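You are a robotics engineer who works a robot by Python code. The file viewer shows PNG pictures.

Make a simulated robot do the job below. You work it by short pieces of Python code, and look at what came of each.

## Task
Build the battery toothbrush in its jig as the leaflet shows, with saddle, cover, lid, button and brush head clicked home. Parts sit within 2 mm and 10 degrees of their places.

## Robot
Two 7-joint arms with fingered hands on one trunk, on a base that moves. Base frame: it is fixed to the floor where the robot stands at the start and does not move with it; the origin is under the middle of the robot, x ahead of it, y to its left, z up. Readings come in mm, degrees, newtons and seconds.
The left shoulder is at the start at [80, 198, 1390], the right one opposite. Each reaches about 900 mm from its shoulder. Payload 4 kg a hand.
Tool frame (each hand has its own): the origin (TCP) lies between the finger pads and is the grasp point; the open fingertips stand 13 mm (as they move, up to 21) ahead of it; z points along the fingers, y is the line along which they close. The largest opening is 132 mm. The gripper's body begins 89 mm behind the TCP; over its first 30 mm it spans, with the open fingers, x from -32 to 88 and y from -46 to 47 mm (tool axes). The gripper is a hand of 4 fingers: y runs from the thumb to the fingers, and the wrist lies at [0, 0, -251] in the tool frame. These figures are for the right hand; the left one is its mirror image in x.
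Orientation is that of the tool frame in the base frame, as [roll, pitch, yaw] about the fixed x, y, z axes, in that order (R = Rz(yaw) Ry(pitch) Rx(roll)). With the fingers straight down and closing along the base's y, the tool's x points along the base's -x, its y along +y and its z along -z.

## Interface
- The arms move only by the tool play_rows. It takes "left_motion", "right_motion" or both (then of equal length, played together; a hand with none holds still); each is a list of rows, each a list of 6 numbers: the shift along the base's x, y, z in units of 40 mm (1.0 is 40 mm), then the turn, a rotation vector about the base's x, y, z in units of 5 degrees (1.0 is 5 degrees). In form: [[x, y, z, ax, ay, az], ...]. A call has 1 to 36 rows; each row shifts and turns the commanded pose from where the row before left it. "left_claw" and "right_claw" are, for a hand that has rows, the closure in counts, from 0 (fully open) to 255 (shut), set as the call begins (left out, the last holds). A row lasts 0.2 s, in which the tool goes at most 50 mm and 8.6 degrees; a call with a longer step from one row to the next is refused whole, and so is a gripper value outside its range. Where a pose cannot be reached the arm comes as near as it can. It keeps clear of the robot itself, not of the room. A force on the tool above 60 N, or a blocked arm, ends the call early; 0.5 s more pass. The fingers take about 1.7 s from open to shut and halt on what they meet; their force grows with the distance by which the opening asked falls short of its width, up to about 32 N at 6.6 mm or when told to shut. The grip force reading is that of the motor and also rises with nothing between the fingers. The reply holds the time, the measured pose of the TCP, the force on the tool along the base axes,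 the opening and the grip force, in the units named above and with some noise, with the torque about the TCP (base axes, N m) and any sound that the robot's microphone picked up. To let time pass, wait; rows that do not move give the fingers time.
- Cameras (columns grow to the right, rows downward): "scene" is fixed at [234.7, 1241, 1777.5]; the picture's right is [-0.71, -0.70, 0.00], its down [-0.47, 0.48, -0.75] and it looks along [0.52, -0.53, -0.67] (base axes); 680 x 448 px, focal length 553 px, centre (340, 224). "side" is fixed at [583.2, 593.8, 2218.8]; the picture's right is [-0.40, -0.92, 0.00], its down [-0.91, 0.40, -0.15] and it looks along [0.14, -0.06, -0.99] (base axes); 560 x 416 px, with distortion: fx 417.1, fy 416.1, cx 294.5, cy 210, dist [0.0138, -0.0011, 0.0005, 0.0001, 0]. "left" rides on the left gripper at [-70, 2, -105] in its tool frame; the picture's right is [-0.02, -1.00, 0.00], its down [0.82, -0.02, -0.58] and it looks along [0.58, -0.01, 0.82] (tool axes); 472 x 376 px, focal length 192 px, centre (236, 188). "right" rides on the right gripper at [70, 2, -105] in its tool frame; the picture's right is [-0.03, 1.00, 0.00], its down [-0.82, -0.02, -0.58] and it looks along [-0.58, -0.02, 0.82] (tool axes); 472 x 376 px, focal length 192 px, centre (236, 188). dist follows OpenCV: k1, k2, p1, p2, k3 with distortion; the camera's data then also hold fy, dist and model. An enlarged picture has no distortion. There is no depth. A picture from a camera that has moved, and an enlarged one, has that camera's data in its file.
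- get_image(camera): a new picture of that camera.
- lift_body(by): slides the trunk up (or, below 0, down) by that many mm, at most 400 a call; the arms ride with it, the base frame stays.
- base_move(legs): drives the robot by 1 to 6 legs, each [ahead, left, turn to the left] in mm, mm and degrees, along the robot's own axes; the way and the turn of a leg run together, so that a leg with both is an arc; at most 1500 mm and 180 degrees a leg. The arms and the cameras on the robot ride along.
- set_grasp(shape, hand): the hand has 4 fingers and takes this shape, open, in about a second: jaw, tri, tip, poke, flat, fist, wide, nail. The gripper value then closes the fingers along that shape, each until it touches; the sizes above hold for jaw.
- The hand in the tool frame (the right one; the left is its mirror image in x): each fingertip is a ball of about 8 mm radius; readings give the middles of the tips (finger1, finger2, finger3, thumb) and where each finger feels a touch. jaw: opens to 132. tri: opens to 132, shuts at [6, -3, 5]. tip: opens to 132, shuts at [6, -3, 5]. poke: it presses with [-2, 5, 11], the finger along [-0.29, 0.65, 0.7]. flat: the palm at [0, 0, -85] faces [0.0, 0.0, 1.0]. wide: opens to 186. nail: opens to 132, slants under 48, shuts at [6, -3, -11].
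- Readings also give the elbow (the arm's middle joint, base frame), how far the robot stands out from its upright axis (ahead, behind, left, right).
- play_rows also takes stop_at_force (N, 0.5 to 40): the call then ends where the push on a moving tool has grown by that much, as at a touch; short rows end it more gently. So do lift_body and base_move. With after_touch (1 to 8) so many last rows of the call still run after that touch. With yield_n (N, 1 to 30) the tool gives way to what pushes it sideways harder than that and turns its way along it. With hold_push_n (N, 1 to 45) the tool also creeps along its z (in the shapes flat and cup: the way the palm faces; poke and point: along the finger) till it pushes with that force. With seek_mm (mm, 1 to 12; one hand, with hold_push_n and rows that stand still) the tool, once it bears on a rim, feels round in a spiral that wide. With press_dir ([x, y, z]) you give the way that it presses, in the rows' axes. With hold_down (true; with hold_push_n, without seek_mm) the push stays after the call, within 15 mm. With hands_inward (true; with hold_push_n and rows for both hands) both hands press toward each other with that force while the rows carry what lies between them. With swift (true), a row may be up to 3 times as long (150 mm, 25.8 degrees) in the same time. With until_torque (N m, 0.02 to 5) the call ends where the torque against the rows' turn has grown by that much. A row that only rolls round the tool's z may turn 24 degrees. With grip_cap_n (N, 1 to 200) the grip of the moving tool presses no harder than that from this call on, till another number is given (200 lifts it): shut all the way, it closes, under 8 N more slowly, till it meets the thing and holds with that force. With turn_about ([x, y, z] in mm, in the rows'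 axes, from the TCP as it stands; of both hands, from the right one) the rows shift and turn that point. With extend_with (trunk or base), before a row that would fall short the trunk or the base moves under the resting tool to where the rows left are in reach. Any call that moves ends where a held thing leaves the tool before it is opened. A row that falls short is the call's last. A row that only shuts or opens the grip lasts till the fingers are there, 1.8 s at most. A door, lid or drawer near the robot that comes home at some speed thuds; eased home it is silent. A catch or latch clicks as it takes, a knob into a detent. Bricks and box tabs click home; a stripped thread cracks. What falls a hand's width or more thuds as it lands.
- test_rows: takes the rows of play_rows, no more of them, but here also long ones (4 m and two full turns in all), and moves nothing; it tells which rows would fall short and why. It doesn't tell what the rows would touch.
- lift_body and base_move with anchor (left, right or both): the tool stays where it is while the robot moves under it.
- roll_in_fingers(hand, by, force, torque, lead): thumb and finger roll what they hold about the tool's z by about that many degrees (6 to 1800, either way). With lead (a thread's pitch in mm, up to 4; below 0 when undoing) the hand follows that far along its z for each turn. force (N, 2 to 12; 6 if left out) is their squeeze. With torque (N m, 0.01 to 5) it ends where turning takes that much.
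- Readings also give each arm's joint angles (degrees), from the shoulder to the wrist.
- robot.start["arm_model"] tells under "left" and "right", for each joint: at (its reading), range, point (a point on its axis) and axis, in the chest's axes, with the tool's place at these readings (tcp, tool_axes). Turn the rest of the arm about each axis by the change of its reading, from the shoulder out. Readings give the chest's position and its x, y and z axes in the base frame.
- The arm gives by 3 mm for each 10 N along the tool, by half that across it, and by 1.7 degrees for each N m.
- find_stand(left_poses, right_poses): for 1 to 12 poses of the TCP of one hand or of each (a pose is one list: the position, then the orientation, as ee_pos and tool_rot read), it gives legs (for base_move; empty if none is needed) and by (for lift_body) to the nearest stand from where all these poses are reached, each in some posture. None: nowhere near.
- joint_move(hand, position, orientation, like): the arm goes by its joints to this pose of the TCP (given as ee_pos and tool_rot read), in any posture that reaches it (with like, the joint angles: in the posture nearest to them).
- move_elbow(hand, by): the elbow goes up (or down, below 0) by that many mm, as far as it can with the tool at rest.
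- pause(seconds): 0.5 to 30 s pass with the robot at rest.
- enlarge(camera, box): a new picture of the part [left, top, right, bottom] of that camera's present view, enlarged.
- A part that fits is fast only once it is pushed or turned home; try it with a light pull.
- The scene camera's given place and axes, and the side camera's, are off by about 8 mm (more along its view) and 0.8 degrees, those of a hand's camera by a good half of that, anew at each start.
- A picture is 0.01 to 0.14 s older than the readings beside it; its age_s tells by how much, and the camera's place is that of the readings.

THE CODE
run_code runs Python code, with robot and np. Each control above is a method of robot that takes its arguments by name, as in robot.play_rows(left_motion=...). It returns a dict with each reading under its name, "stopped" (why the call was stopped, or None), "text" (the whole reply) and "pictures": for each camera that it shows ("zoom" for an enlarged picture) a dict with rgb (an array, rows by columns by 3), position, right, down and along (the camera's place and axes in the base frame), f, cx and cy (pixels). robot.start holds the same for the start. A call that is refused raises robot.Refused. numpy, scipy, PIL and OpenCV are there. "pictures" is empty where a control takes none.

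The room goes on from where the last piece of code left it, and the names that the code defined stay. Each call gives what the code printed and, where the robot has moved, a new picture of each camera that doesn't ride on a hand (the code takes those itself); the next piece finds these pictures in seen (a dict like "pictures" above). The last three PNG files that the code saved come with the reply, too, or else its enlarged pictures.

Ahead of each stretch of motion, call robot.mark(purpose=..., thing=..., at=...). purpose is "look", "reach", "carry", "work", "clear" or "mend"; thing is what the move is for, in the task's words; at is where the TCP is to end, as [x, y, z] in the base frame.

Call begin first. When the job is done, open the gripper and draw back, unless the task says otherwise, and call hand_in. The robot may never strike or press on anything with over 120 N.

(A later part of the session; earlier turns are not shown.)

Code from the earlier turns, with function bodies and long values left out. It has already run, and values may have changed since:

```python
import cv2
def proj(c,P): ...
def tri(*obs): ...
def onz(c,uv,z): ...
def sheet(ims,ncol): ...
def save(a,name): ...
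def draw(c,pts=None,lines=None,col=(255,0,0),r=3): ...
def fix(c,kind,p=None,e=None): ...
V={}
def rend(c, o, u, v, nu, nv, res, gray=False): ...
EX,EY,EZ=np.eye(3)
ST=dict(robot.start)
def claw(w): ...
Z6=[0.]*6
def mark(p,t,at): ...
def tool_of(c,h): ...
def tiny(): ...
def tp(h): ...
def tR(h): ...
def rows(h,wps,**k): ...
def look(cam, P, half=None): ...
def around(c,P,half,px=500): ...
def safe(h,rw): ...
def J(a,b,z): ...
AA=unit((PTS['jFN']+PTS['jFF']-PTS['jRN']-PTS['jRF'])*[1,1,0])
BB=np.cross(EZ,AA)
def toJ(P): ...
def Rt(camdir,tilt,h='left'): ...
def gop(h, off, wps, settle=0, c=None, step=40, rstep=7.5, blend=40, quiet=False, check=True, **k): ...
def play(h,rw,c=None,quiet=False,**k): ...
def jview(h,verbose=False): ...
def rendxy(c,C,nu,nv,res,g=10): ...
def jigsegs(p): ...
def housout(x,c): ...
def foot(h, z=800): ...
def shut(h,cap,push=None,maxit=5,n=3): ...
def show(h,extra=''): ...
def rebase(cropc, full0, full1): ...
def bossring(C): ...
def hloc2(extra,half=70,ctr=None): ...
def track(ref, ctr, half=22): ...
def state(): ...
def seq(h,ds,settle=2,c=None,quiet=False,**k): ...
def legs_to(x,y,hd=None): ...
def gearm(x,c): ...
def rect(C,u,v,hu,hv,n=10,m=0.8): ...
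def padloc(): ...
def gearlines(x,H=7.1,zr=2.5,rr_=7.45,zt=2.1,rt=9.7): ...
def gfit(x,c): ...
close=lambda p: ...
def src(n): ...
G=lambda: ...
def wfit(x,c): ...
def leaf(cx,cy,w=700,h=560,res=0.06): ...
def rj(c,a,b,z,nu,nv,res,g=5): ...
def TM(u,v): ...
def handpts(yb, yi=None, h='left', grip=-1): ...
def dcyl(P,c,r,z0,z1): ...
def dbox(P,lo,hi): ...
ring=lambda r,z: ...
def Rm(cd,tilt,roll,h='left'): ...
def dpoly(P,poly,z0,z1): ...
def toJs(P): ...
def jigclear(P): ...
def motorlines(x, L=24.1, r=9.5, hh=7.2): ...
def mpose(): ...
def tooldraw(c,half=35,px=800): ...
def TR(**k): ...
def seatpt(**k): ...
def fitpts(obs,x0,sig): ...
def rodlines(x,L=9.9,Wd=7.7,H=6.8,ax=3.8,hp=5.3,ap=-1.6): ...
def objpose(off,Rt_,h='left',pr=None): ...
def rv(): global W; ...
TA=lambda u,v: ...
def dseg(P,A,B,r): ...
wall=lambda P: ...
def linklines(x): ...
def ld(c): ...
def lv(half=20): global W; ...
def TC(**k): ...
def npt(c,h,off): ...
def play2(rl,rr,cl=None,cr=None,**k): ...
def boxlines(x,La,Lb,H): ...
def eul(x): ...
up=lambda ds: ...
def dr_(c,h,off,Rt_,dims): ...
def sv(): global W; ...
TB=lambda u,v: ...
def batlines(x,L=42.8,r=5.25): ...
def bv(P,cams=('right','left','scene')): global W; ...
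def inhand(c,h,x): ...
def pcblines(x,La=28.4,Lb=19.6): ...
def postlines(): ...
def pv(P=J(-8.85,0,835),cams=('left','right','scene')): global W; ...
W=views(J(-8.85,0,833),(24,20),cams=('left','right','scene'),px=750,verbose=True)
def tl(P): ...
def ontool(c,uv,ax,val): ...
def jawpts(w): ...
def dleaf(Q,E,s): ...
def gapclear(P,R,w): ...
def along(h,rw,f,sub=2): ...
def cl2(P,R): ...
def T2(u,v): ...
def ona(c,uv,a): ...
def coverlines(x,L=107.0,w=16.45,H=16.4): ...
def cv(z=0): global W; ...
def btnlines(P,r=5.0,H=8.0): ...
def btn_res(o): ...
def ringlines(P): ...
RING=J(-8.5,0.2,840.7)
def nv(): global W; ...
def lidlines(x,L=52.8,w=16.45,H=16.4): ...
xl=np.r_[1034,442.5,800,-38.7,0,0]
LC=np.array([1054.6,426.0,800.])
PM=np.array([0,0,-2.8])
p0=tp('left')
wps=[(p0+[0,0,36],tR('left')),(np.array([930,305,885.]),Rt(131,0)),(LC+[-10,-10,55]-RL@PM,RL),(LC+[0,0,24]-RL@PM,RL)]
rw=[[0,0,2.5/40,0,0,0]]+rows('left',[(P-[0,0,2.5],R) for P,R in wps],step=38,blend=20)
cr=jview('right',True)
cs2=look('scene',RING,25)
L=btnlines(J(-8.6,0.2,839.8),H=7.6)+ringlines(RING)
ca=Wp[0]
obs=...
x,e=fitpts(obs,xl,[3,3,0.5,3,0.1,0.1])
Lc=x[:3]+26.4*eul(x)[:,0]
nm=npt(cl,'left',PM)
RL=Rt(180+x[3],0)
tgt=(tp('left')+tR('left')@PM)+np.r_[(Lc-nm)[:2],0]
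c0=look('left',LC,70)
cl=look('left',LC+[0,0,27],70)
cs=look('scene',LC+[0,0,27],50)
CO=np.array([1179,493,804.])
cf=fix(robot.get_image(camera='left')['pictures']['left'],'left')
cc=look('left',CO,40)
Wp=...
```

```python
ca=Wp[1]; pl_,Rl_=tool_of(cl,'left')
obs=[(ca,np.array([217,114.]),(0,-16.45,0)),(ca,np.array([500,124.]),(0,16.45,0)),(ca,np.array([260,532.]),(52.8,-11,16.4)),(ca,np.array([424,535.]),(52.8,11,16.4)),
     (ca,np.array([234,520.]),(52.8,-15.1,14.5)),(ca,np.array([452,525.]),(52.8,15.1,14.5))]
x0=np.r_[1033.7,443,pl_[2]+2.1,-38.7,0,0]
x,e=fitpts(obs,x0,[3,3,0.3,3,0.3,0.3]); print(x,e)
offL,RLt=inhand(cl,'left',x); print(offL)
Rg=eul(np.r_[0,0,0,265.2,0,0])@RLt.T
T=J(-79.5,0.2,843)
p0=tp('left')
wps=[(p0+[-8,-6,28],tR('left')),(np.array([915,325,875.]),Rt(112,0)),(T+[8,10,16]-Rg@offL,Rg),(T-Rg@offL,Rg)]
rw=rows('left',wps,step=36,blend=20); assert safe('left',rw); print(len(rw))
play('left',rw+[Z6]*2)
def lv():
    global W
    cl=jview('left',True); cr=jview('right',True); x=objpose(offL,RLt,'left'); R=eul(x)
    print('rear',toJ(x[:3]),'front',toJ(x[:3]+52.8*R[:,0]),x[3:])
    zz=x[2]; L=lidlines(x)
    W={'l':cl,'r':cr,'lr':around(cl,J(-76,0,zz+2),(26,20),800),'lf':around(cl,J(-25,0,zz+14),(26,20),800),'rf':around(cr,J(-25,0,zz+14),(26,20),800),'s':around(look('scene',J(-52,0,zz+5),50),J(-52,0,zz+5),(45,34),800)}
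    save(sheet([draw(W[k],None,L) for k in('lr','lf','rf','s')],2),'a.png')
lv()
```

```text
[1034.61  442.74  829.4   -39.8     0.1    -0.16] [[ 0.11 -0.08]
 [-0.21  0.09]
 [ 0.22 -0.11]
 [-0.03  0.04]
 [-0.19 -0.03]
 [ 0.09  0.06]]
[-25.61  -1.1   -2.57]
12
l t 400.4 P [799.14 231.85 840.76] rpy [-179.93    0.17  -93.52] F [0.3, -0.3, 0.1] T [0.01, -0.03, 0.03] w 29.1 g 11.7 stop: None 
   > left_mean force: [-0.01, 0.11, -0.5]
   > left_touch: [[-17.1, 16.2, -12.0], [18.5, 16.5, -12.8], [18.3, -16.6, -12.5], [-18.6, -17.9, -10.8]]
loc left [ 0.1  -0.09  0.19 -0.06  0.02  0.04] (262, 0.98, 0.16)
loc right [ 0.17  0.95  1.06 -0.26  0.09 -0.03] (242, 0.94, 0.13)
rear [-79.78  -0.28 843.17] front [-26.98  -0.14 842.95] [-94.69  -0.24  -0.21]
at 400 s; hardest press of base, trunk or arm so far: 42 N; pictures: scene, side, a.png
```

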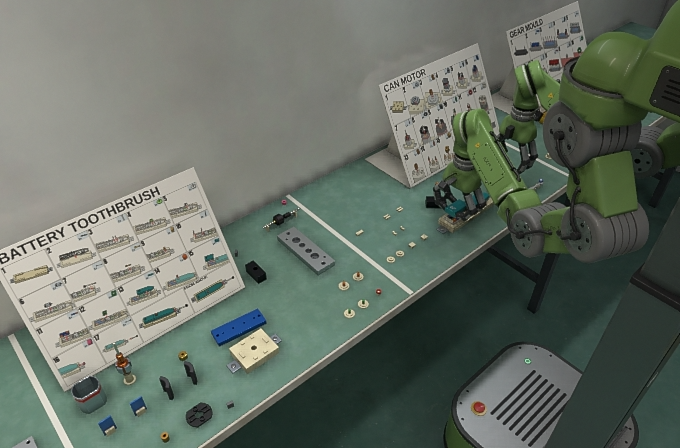

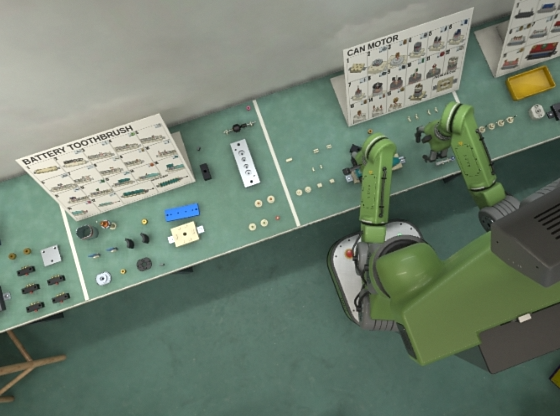

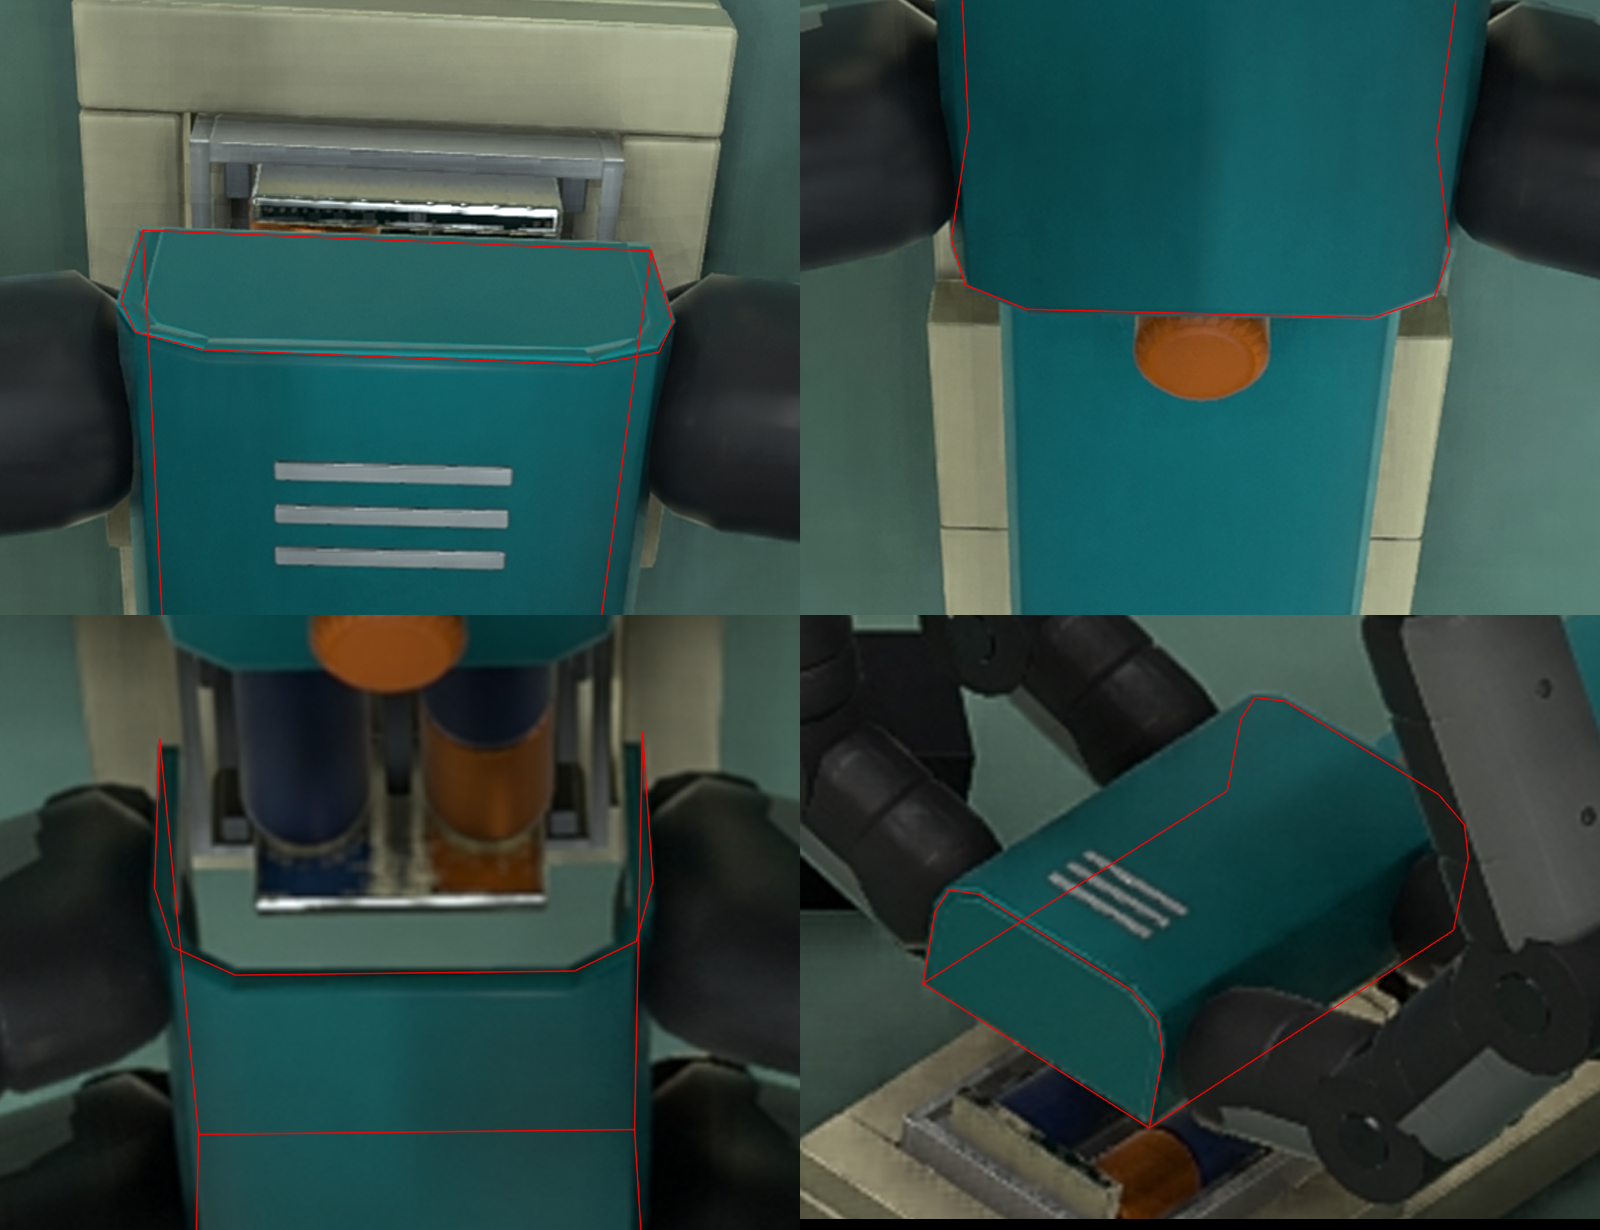

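```python
print('housing rear',toJ(onz(W['lr'],(190,141),822.2)),toJ(onz(W['lr'],(623,157),822.2)))
print('housing rear inner',toJ(onz(W['lr'],(210,163),822.2)),toJ(onz(W['lr'],(602,178),822.2)))
print('plate',toJ(onz(W['lr'],(400,203),827.3)),toJ(onz(W['lr'],(400,226),827.3)))
print('cover rear',toJ(onz(W['rf'],(238,670-615),838.6)),toJ(onz(W['rf'],(560,664-615),838.6)))
print('lid front top (stereo)',[ (toJ(P),e) for P,e in [tri((W['lf'],(1024-800,309)),(W['rf'],(578,987-615))),tri((W['lf'],(1378-800,317)),(W['rf'],(236,991-615)))]])
print('button top stereo',[ (toJ(P),e) for P,e in [tri((W['lf'],(1202-800,363)),(W['rf'],(387,655-615)))]])
print('cover sides',toJ(onz(W['lf'],(1000-800,330),832.7)),toJ(onz(W['lf'],(1397-800,340),832.7)))
tiny()
```

```text
housing rear [-78.04 -15.91 822.2 ] [-78.35  16.76 822.2 ]
housing rear inner [-76.4  -14.44 822.2 ] [-76.63  15.36 822.2 ]
plate [-75.95  -0.01 827.3 ] [-74.16   0.07 827.3 ]
cover rear [-26.01  10.93 838.6 ] [-25.93 -11.25 838.6 ]
lid front top (stereo) [(array([-27.62, -11.22, 860.07]), [0.07, 0.07]), (array([-27.76,  11.02, 859.97]), [0.15, 0.15])]
button top stereo [(array([ -9.11,   0.47, 848.16]), [0.01, 0.01])]
cover sides [  5.59 -16.16 832.7 ] [  5.38  17.15 832.7 ]
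at 400 s; hardest press of base, trunk or arm so far: 42 N; pictures: z.png
```

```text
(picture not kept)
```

```python
d=0.7*AA+0.55*BB
seq('left',[d*.5+[0,0,-3],d*.5+[0,0,-4],[0,0,-4],[0,0,-3]],settle=2,stop_at_force=3)
lv()
```

```text
l t 402.0 P [799.48 231.26 826.72] rpy [-179.9     0.16  -93.55] F [-0.5, -0.2, -0.2] T [0.02, 0.02, 0.05] w 29.1 g 11.7 stop: None 
   > left_mean force: [0.09, -0.13, -0.33]
   > left_touch: [[-17.7, 15.2, -12.0], [18.9, 16.4, -11.2], [17.9, -18.0, -11.7], [-19.7, -17.4, -10.9]]
loc left [-0.3   0.63 -0.58  0.02  0.01 -0.06] (267, 0.97, 0.17)
loc right [-0.15  0.   -0.36  0.    0.   -0.04] (179, 0.97, 0.14)
rear [-78.39   0.65 829.96] front [-25.59   0.84 829.82] [-94.64  -0.15  -0.19]
at 402 s; hardest press of base, trunk or arm so far: 42 N; pictures: scene, side, a.png
```

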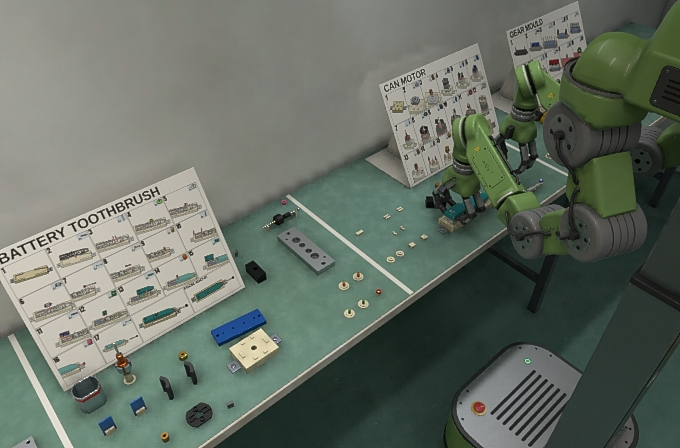

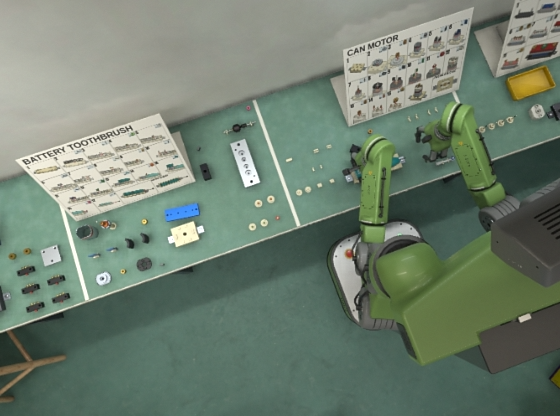

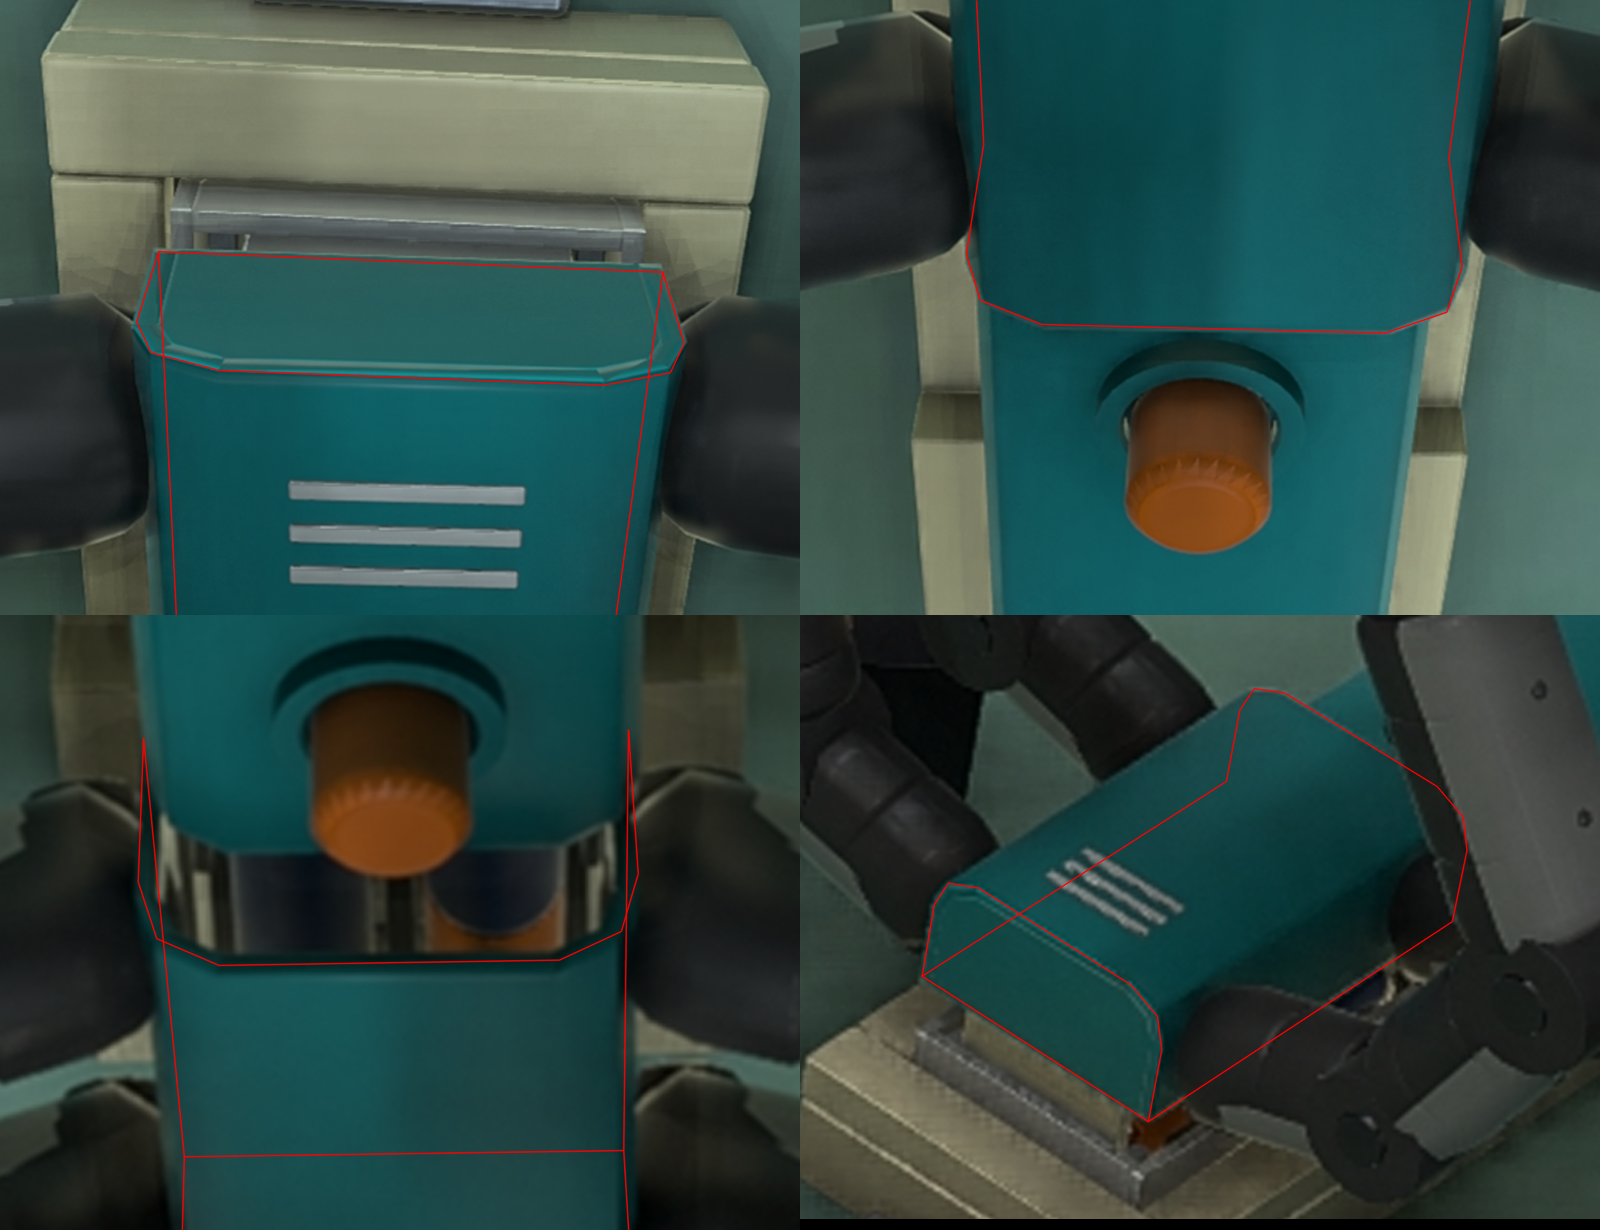

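```python
d=0.1*AA-0.12*BB
seq('left',[d+[0,0,-2],[0,0,-2],[0,0,-1.5],[0,0,-1.2],[0,0,-1.0],[0,0,-0.8]],settle=1,stop_at_force=3)
lv()
```

```text
l t 403.9 P [799.95 230.64 821.  ] rpy [-179.92    0.16  -93.44] F [-0.7, -0.2, 0.7] T [0.0, 0.0, -0.01] w 28.7 g 11.7 stop: stopped in row 7 (left hand): the force on the tool changed by as much as was asked; the commanded pose now lies on the row's line, as far along as the tool got 
   > left_touch: [[-17.6, 16.0, -11.4], [19.5, 15.3, -11.9], [17.6, -17.0, -12.5], [-18.9, -16.8, -10.9]]
loc left [-0.    0.    0.41 -0.01  0.05  0.04] (274, 0.94, 0.2)
loc right [ 0.25 -0.25 -0.17  0.06 -0.01  0.02] (192, 0.9, 0.15)
rear [-78.47   0.75 823.22] front [-25.67   0.96 823.06] [-94.62  -0.18  -0.17]
at 404 s; hardest press of base, trunk or arm so far: 42 N; pictures: scene, side, a.png
```

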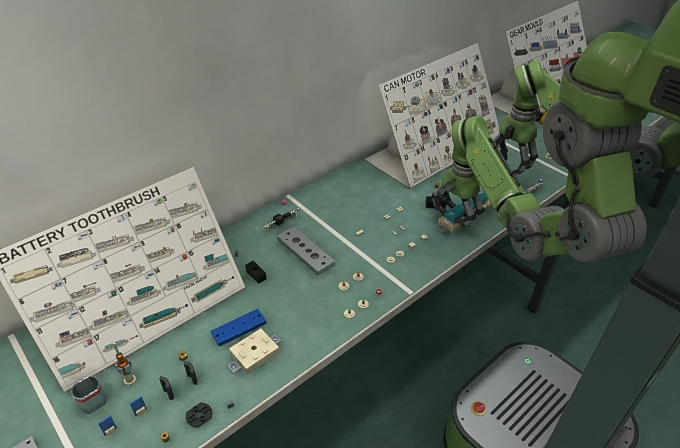

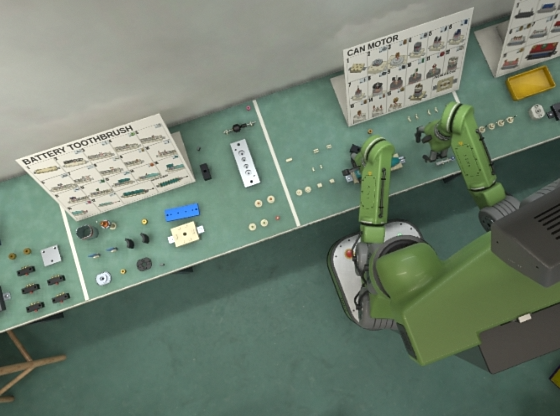

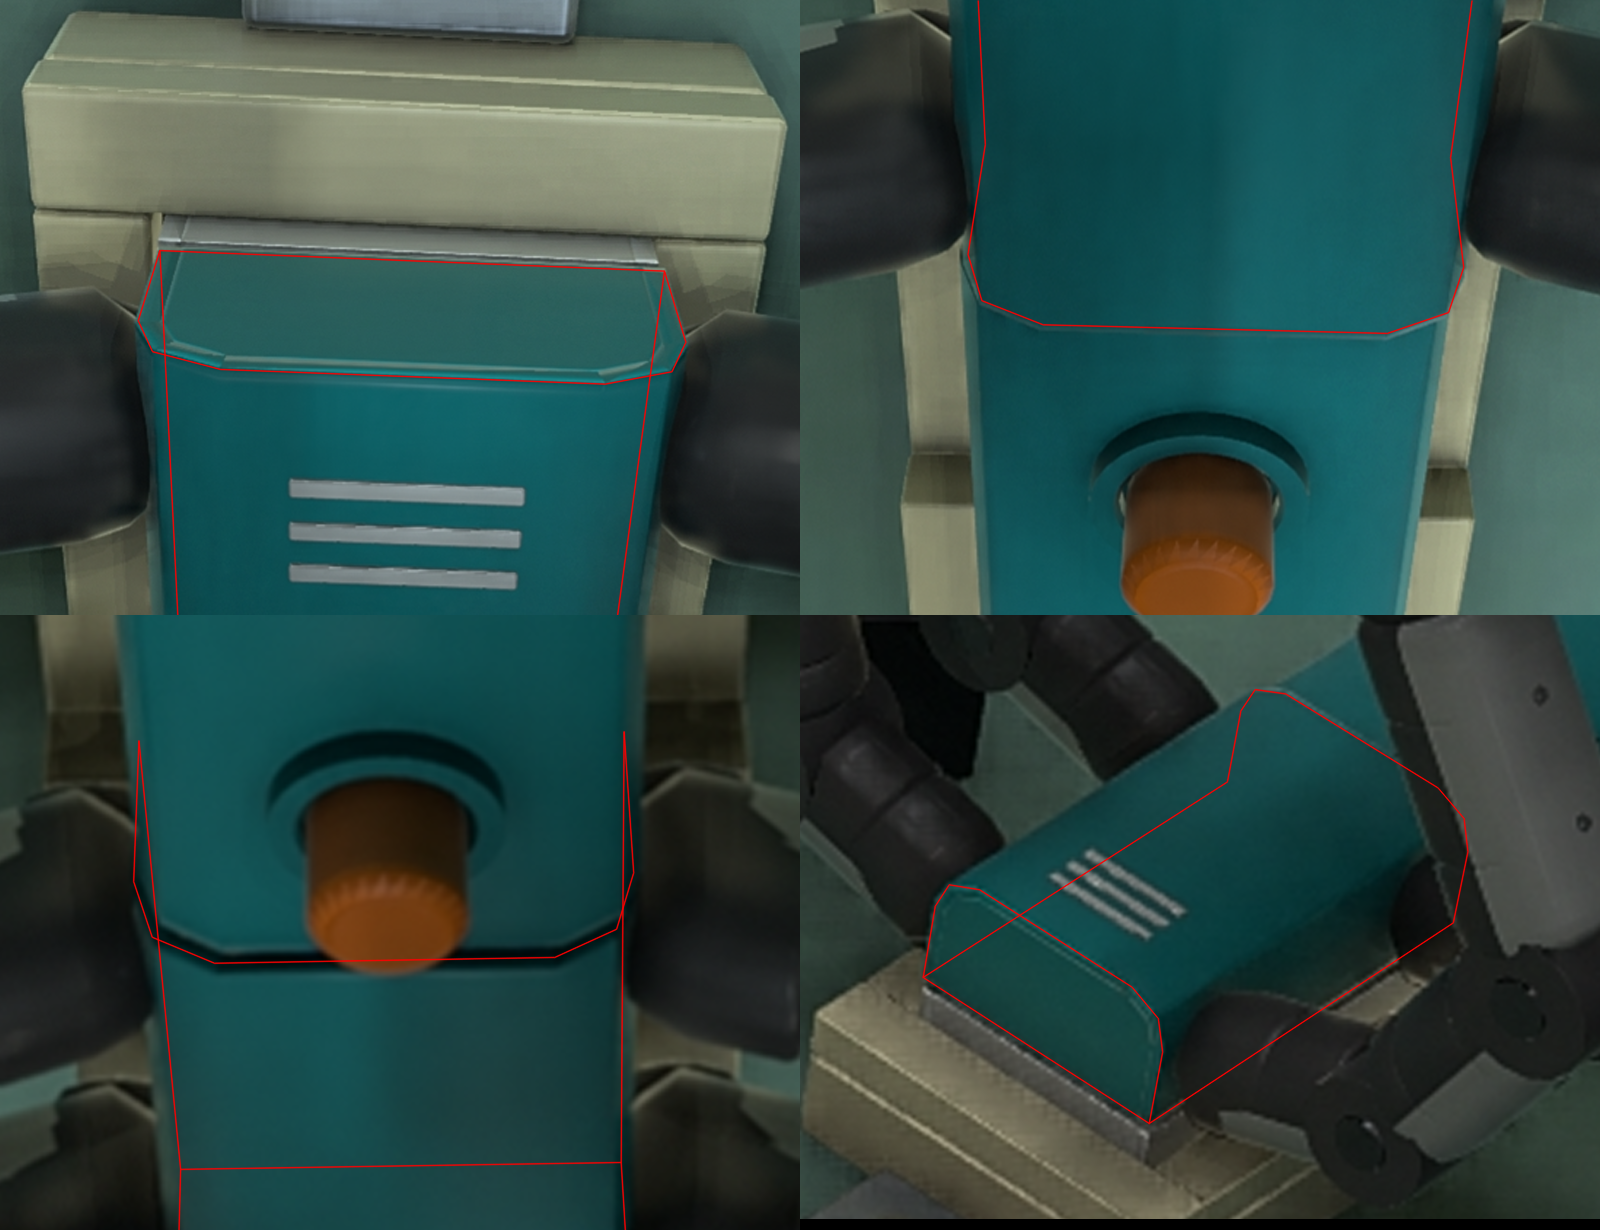

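```python
mark('work','lid',tp('left')-[0,0,1.2])
ST.pop('heard',None)
play('left',[Z6]*6,c=255,grip_cap_n=22,hold_push_n=14)
lv()
```

```text
l t 405.8 P [799.62 230.37 817.83] rpy [-179.65   -0.    -93.59] F [-2.9, 1.5, 14.0] T [-0.04, 0.05, -0.01] w 29.8 g 22.0 stop: None 
   > left_mean force: [-2.2, 1.28, 10.3]
   > left_touch: [[-16.0, 15.7, -9.1], [21.4, 17.3, -8.8], [15.8, -16.3, -8.9], [-15.0, -18.0, -9.3]]
   > heard: snap
loc left [-0.24 -0.16 -0.27  0.04  0.06 -0.  ] (275, 0.91, 0.21)
loc right [ 0.73  0.39  0.42 -0.17 -0.03  0.07] (196, 0.9, 0.11)
rear [-78.27   0.78 820.7 ] front [-25.47   0.89 820.73] [-94.72   0.03   0.12]
at 406 s; hardest press of base, trunk or arm so far: 42 N; pictures: scene, side, a.png
```

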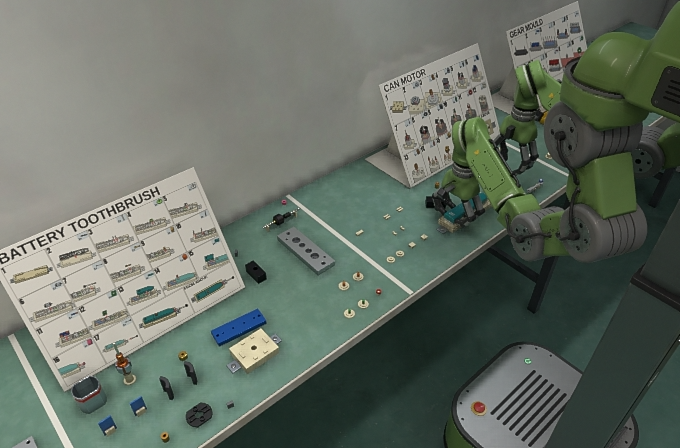

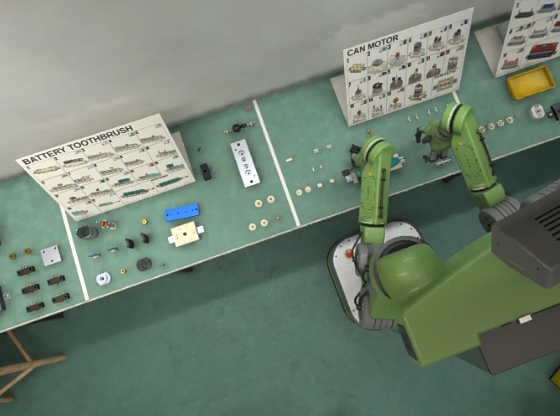

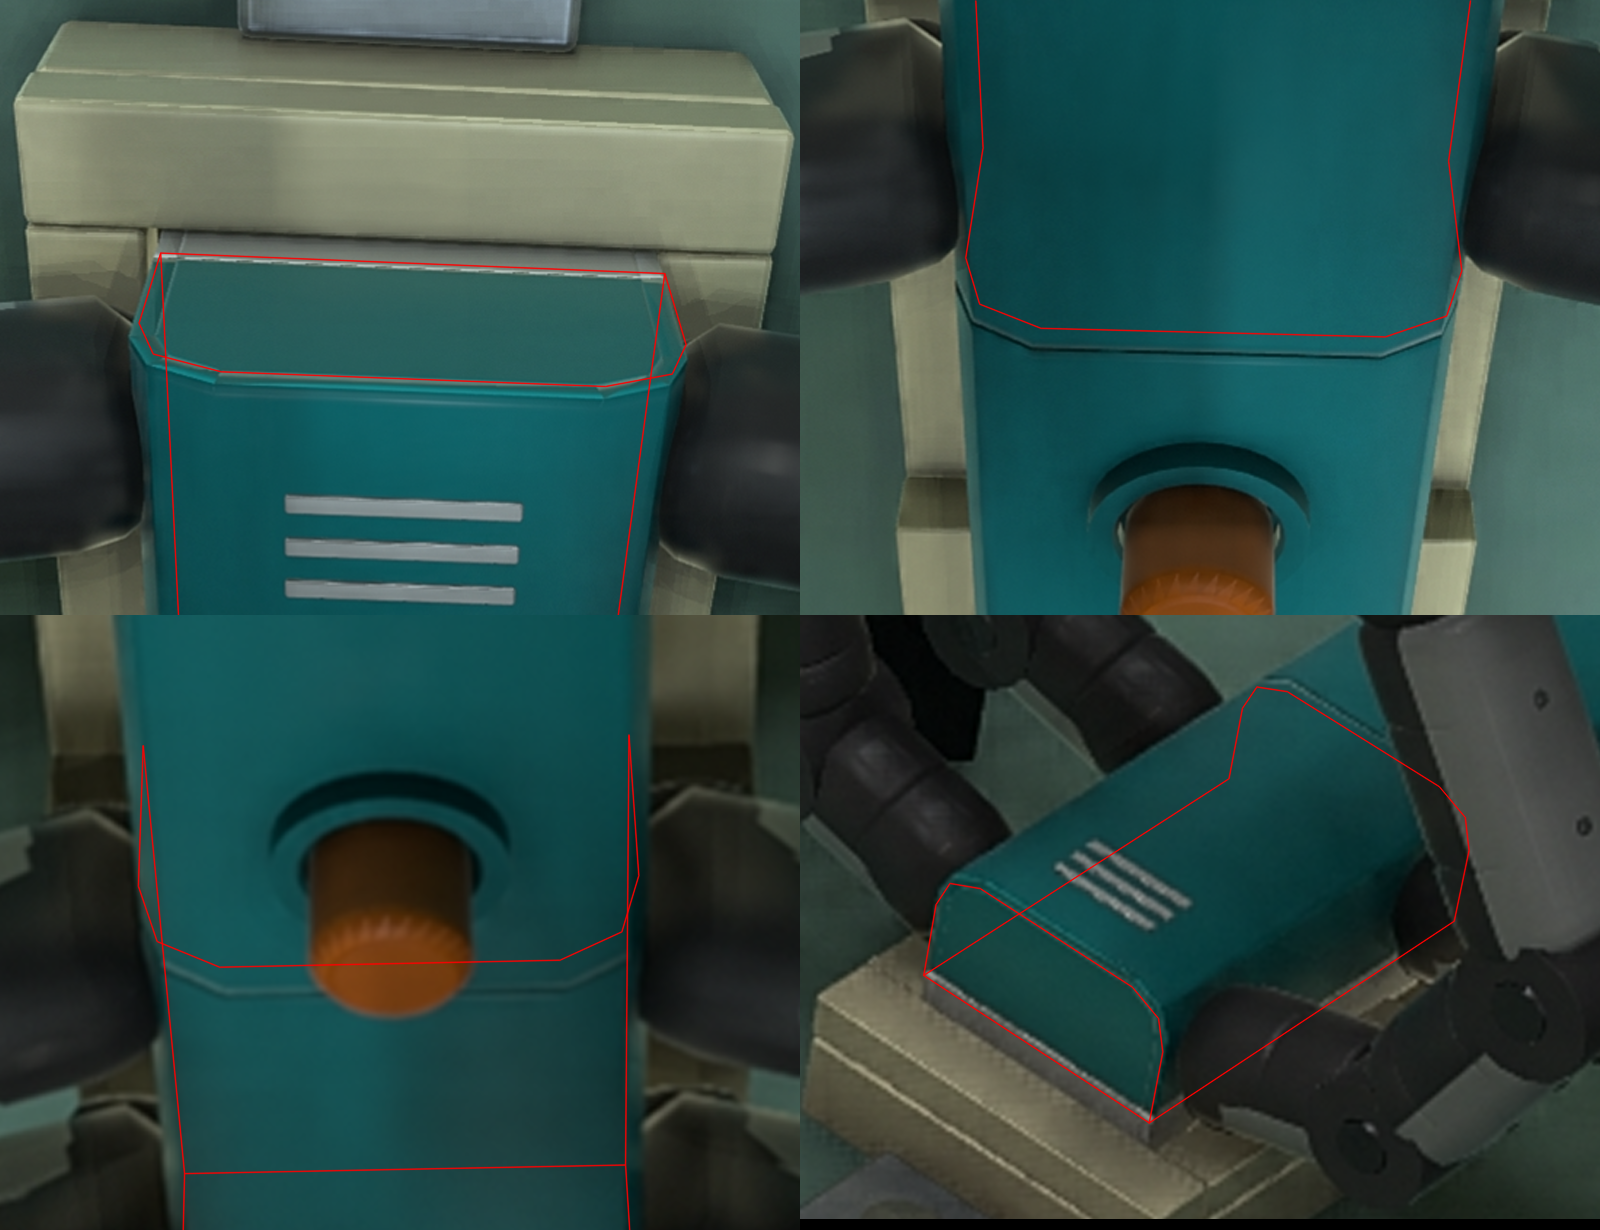

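```python
mark('clear','lid',tp('left')+[0,0,40])
seq('left',[[0,0,2.8],[0,0,2.4]],settle=0)
CO=np.array([1179,493,803.])
cs=look('scene',CO,30); cd_=look('side',CO,30)
ims=[around(c,CO,(16,14),600) for c in (cs,cd_)]
for k,v in V.items():
    try:
        u=proj(v,CO); d=(CO-v['position'])@v['along']
        if d>0 and 0<u[0]<v['rgb'].shape[1] and 0<u[1]<v['rgb'].shape[0] and v.get('kind') in('left','right'): print(k,round(d),u); ims.append(around(v,CO,(16,14),600))
    except Exception as e: pass
ims.append(leaf(290,930,600,525,0.05))
save(sheet(ims[:9],3),'a.png')
save(sheet([rendxy(look('side',[1130,500,800],150),[1130,500,800],800,700,0.35,20),around(look('scene',[1150,500,830],130),[1150,500,830],(130,114),800)],2),'b.png')
```

```text
l t 406.3 P [798.85 230.85 818.08] rpy [-179.98    0.07  -93.59] F [-1.1, 0.9, 3.9] T [0.02, -0.01, -0.02] w 29.7 g 22.0 stop: None 
   > left_touch: [[-16.8, 16.0, -9.7], [20.3, 17.0, -8.7], [16.6, -17.1, -8.7], [-15.6, -17.4, -9.4]]
L2 357 [2129.04 1303.17]
L3 215 [2460.06 1484.04]
L8 304 [2560.98 1562.57]
Lcol 181 [252.37 251.36]
at 406 s; hardest press of base, trunk or arm so far: 42 N; pictures: scene, side, a.png, b.png
```

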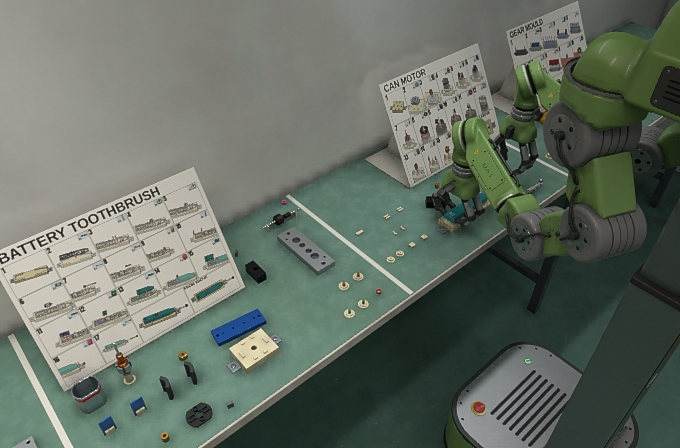

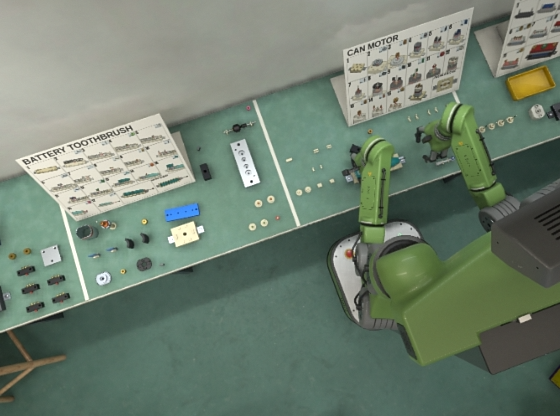

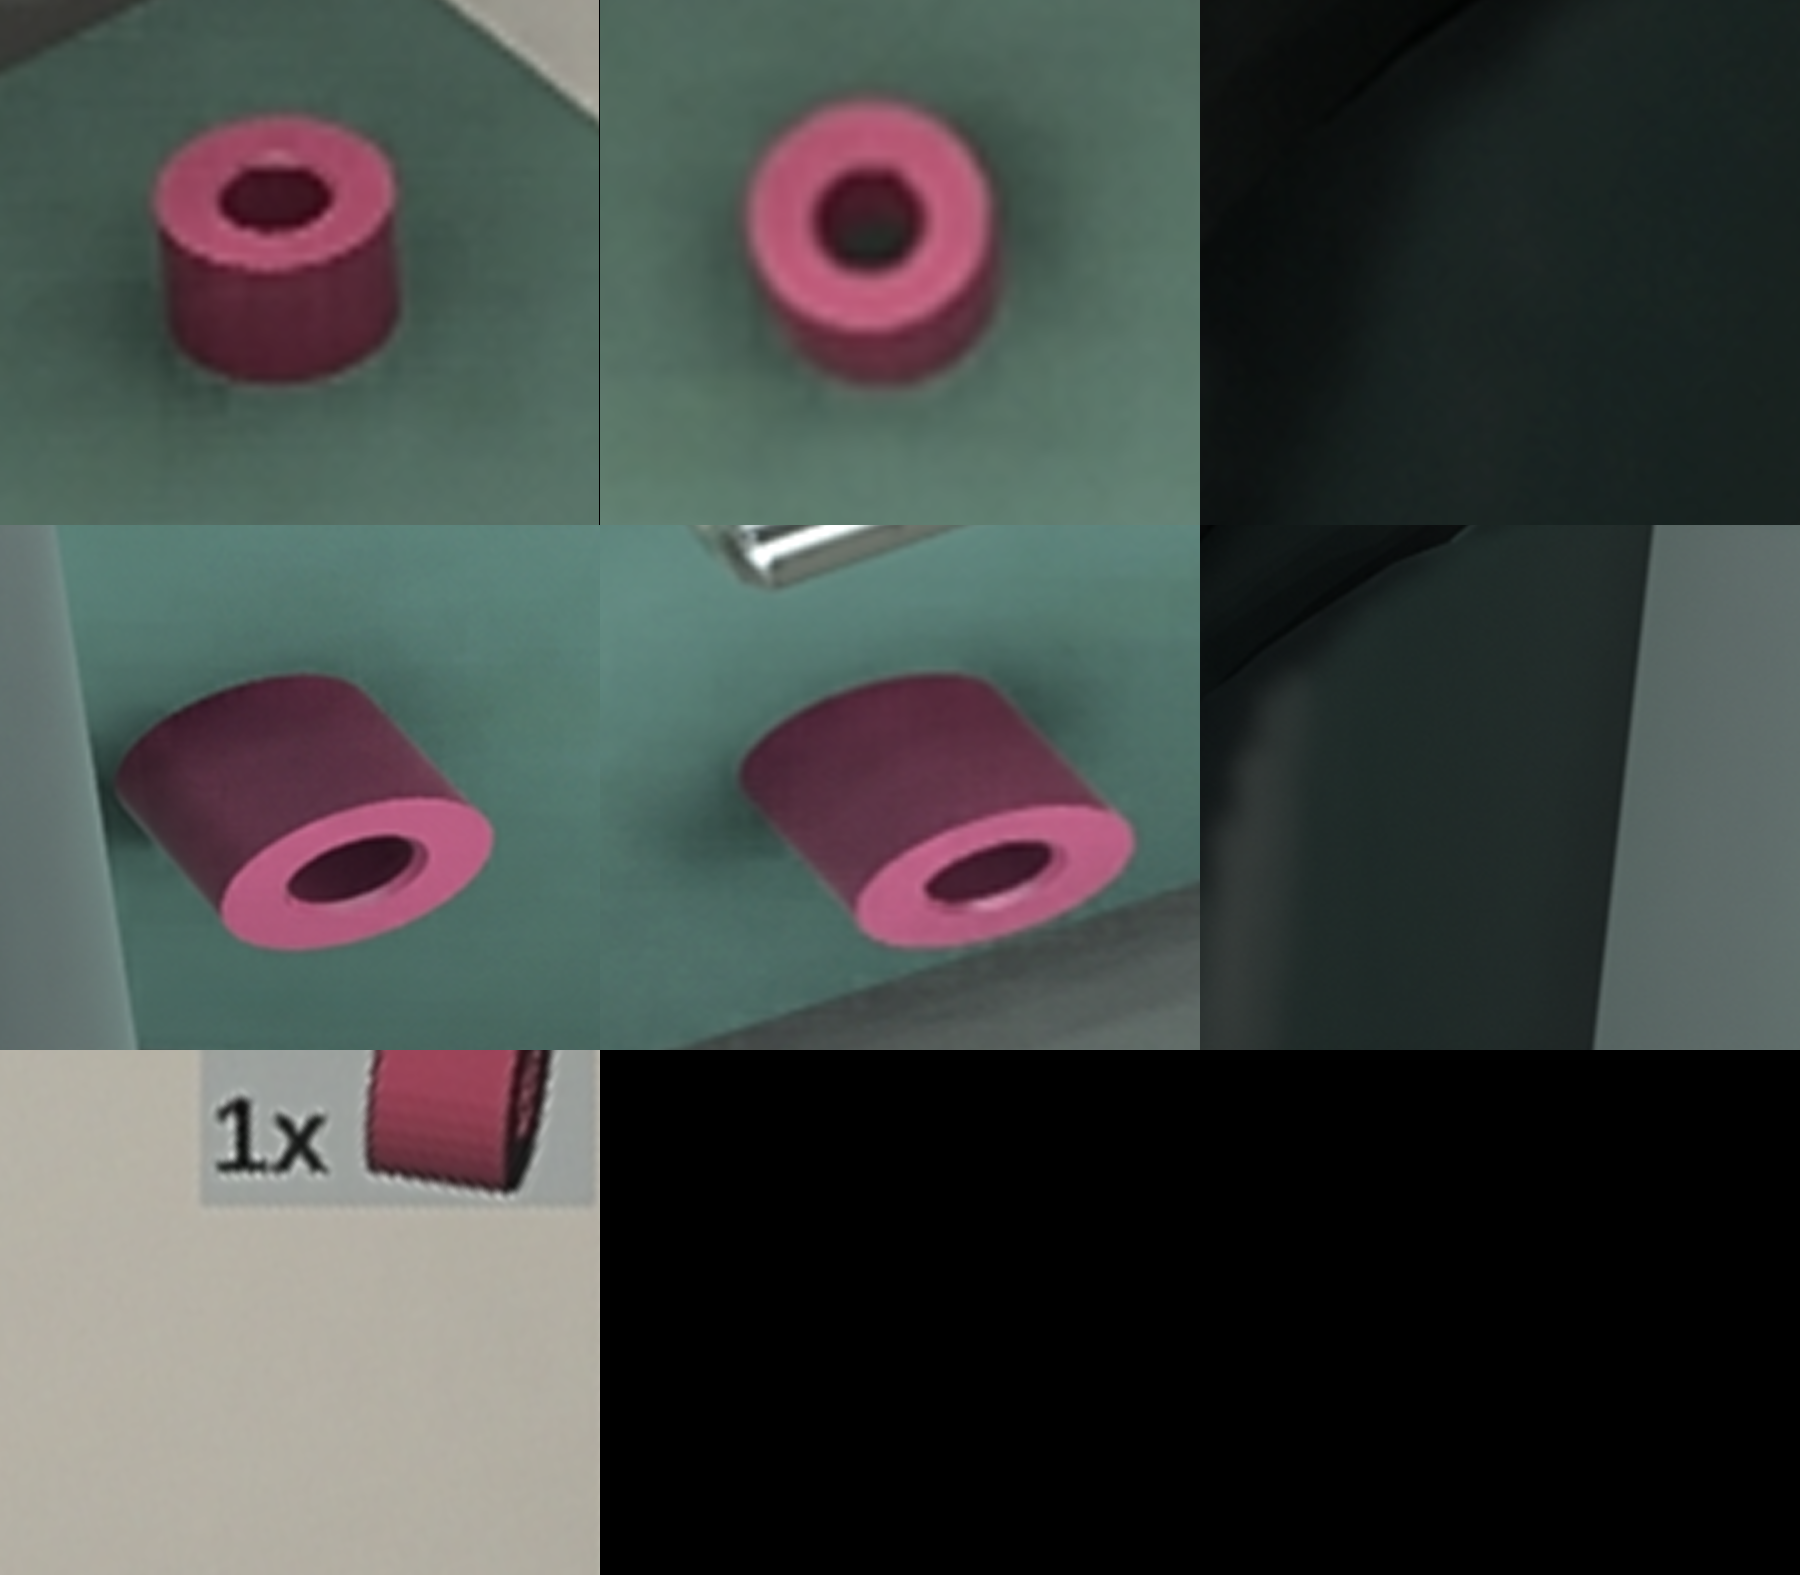

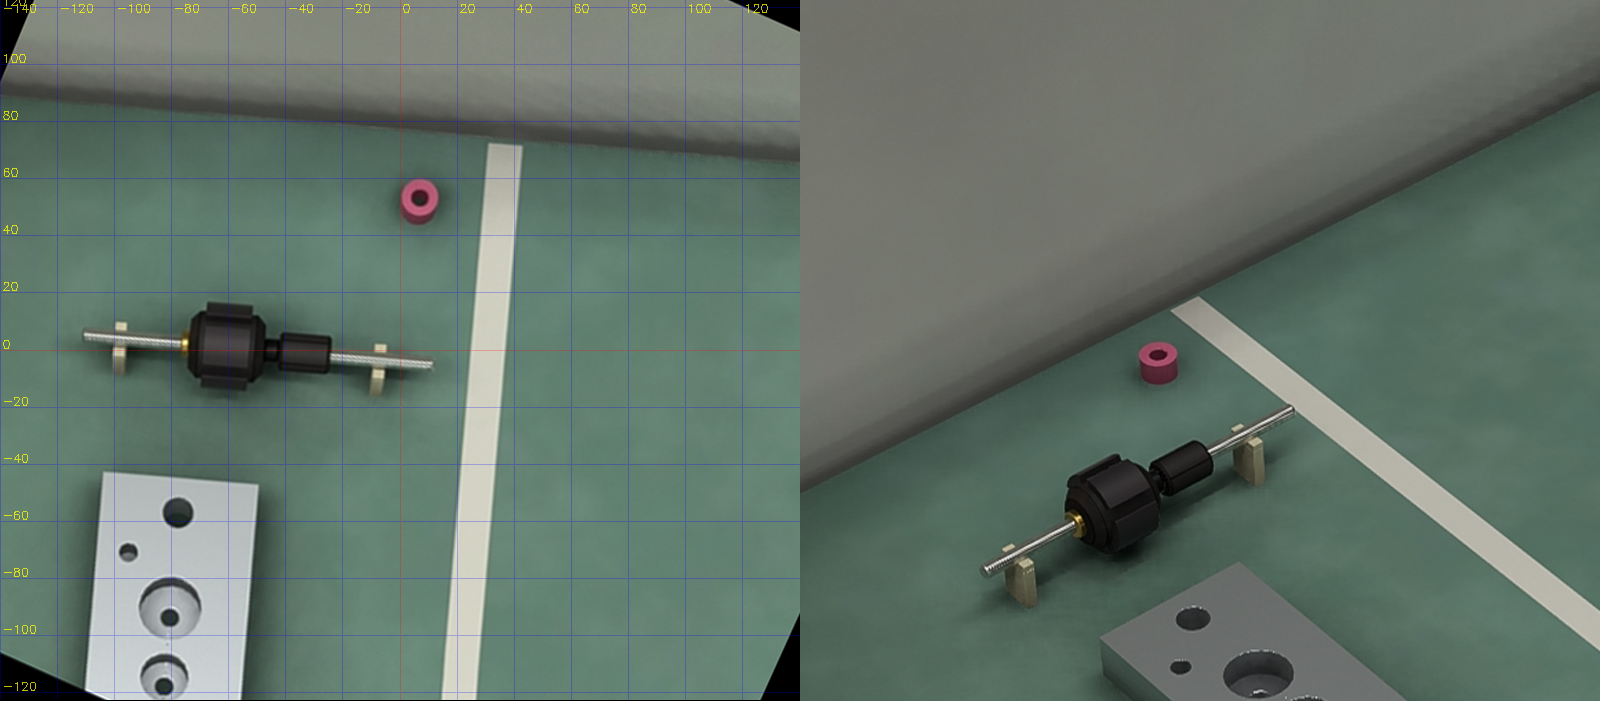

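```python
cs=look('scene',CO,30); cd_=look('side',CO,30)
A1,A2=[around(c,CO,(16,14),600) for c in (cs,cd_)]
A3=around(V['L3'],CO,(16,14),600); A4=around(V['L8'],CO,(16,14),600)
print('top',tri((A1,(276,193)),(A2,(270,216))),tri((A1,(276,193)),(A2,(270,216)),(A3,(357,349)),(A4,(395,351))))
print('bottom near',onz(A1,(280,386),800),onz(A2,(282,388),800))
print('OD',np.linalg.norm(onz(A1,(153,197),808)-onz(A1,(399,190),808)),'ID',np.linalg.norm(onz(A1,(219,199),808)-onz(A1,(332,196),808)))
B1=around(look('scene',[1150,500,830],130),[1150,500,830],(130,114),800); sd=look('side',[1130,500,800],150)
print('edge',[onz(B1,uv,800) for uv in [(372,311),(398,297),(0,493),(799,92)]])
def rs(u,v): return np.array([1130+(350-v)*0.35,500-(u-400)*0.35,800])
for n,uv1,uv2 in [('shaft end -y',(493,409),(432,365)),('shaft end +y',(186,571),(84,334)),('fork -y',(440,430),(380,348)),('fork -y b',(456,441),(378,374))]:
    print(n,tri((B1,uv1),(sd,proj(sd,rs(*uv2)))))
# wall by stereo on its blotches
S=fix(robot.get_image(camera='scene')['pictures']['scene'],'scene')
Sd=look('side',[1200,560,1000],420)
nw=np.array([np.cos(np.radians(-4.84)),np.sin(np.radians(-4.84)),0]); tw=np.array([-nw[1],nw[0],0])
Sc=look('scene',[1200,520,1000],330)
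E0=np.array([1206,494,1010.])
for d in range(-20,61,8):
    a=rend(Sc,E0+d*nw,-tw,EZ,150,100,3,True); b=rend(Sd,E0+d*nw,-tw,EZ,150,100,3,True)
    hp=lambda m:(cv2.GaussianBlur(m,(0,0),2.5)-cv2.GaussianBlur(m,(0,0),12))[12:-12,12:-12]
    print(d,round(np.corrcoef(hp(a).ravel(),hp(b).ravel())[0,1],3),end=' | ')
st=lambda m:np.repeat(cv2.resize(np.clip(128+hp(m)*25,0,255).astype(np.uint8),None,fx=5,fy=5)[...,None],3,2)
save(sheet([st(rend(Sc,E0,-tw,EZ,150,100,3,True)),st(rend(Sd,E0,-tw,EZ,150,100,3,True))],2),'a.png')
```

```text
top (array([1180.16,  493.47,  807.66]), [0.05, 0.05]) (array([1180.2 ,  493.48,  807.71]), [0.11, 0.03, 0.25, 0.34])
bottom near [1175.14  498.18  800.  ] [1174.3  496.2  800. ]
OD 13.05244203760128 ID 5.995081589399781
edge [array([1201.34,  468.99,  800.  ]), array([1200.77,  457.72,  800.  ]), array([1216.23,  615.99,  800.  ]), array([1186.68,  277.32,  800.  ])]
shaft end -y (array([1117.47,  490.  ,  818.58]), [0.28, 0.28])
shaft end +y (array([1128.26,  610.1 ,  817.99]), [0.44, 0.44])
fork -y (array([1123.92,  507.72,  816.56]), [0.5, 0.5])
fork -y b (array([1114.71,  508.66,  817.85]), [0.2, 0.2])
-20 0.206 | -12 0.33 | -4 0.506 | 4 0.581 | 12 0.518 | 20 0.318 | 28 0.184 | 36 0.095 | 44 0.052 | 52 0.045 | 60 0.035 |
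at 406 s; hardest press of base, trunk or arm so far: 42 N; pictures: a.png
```

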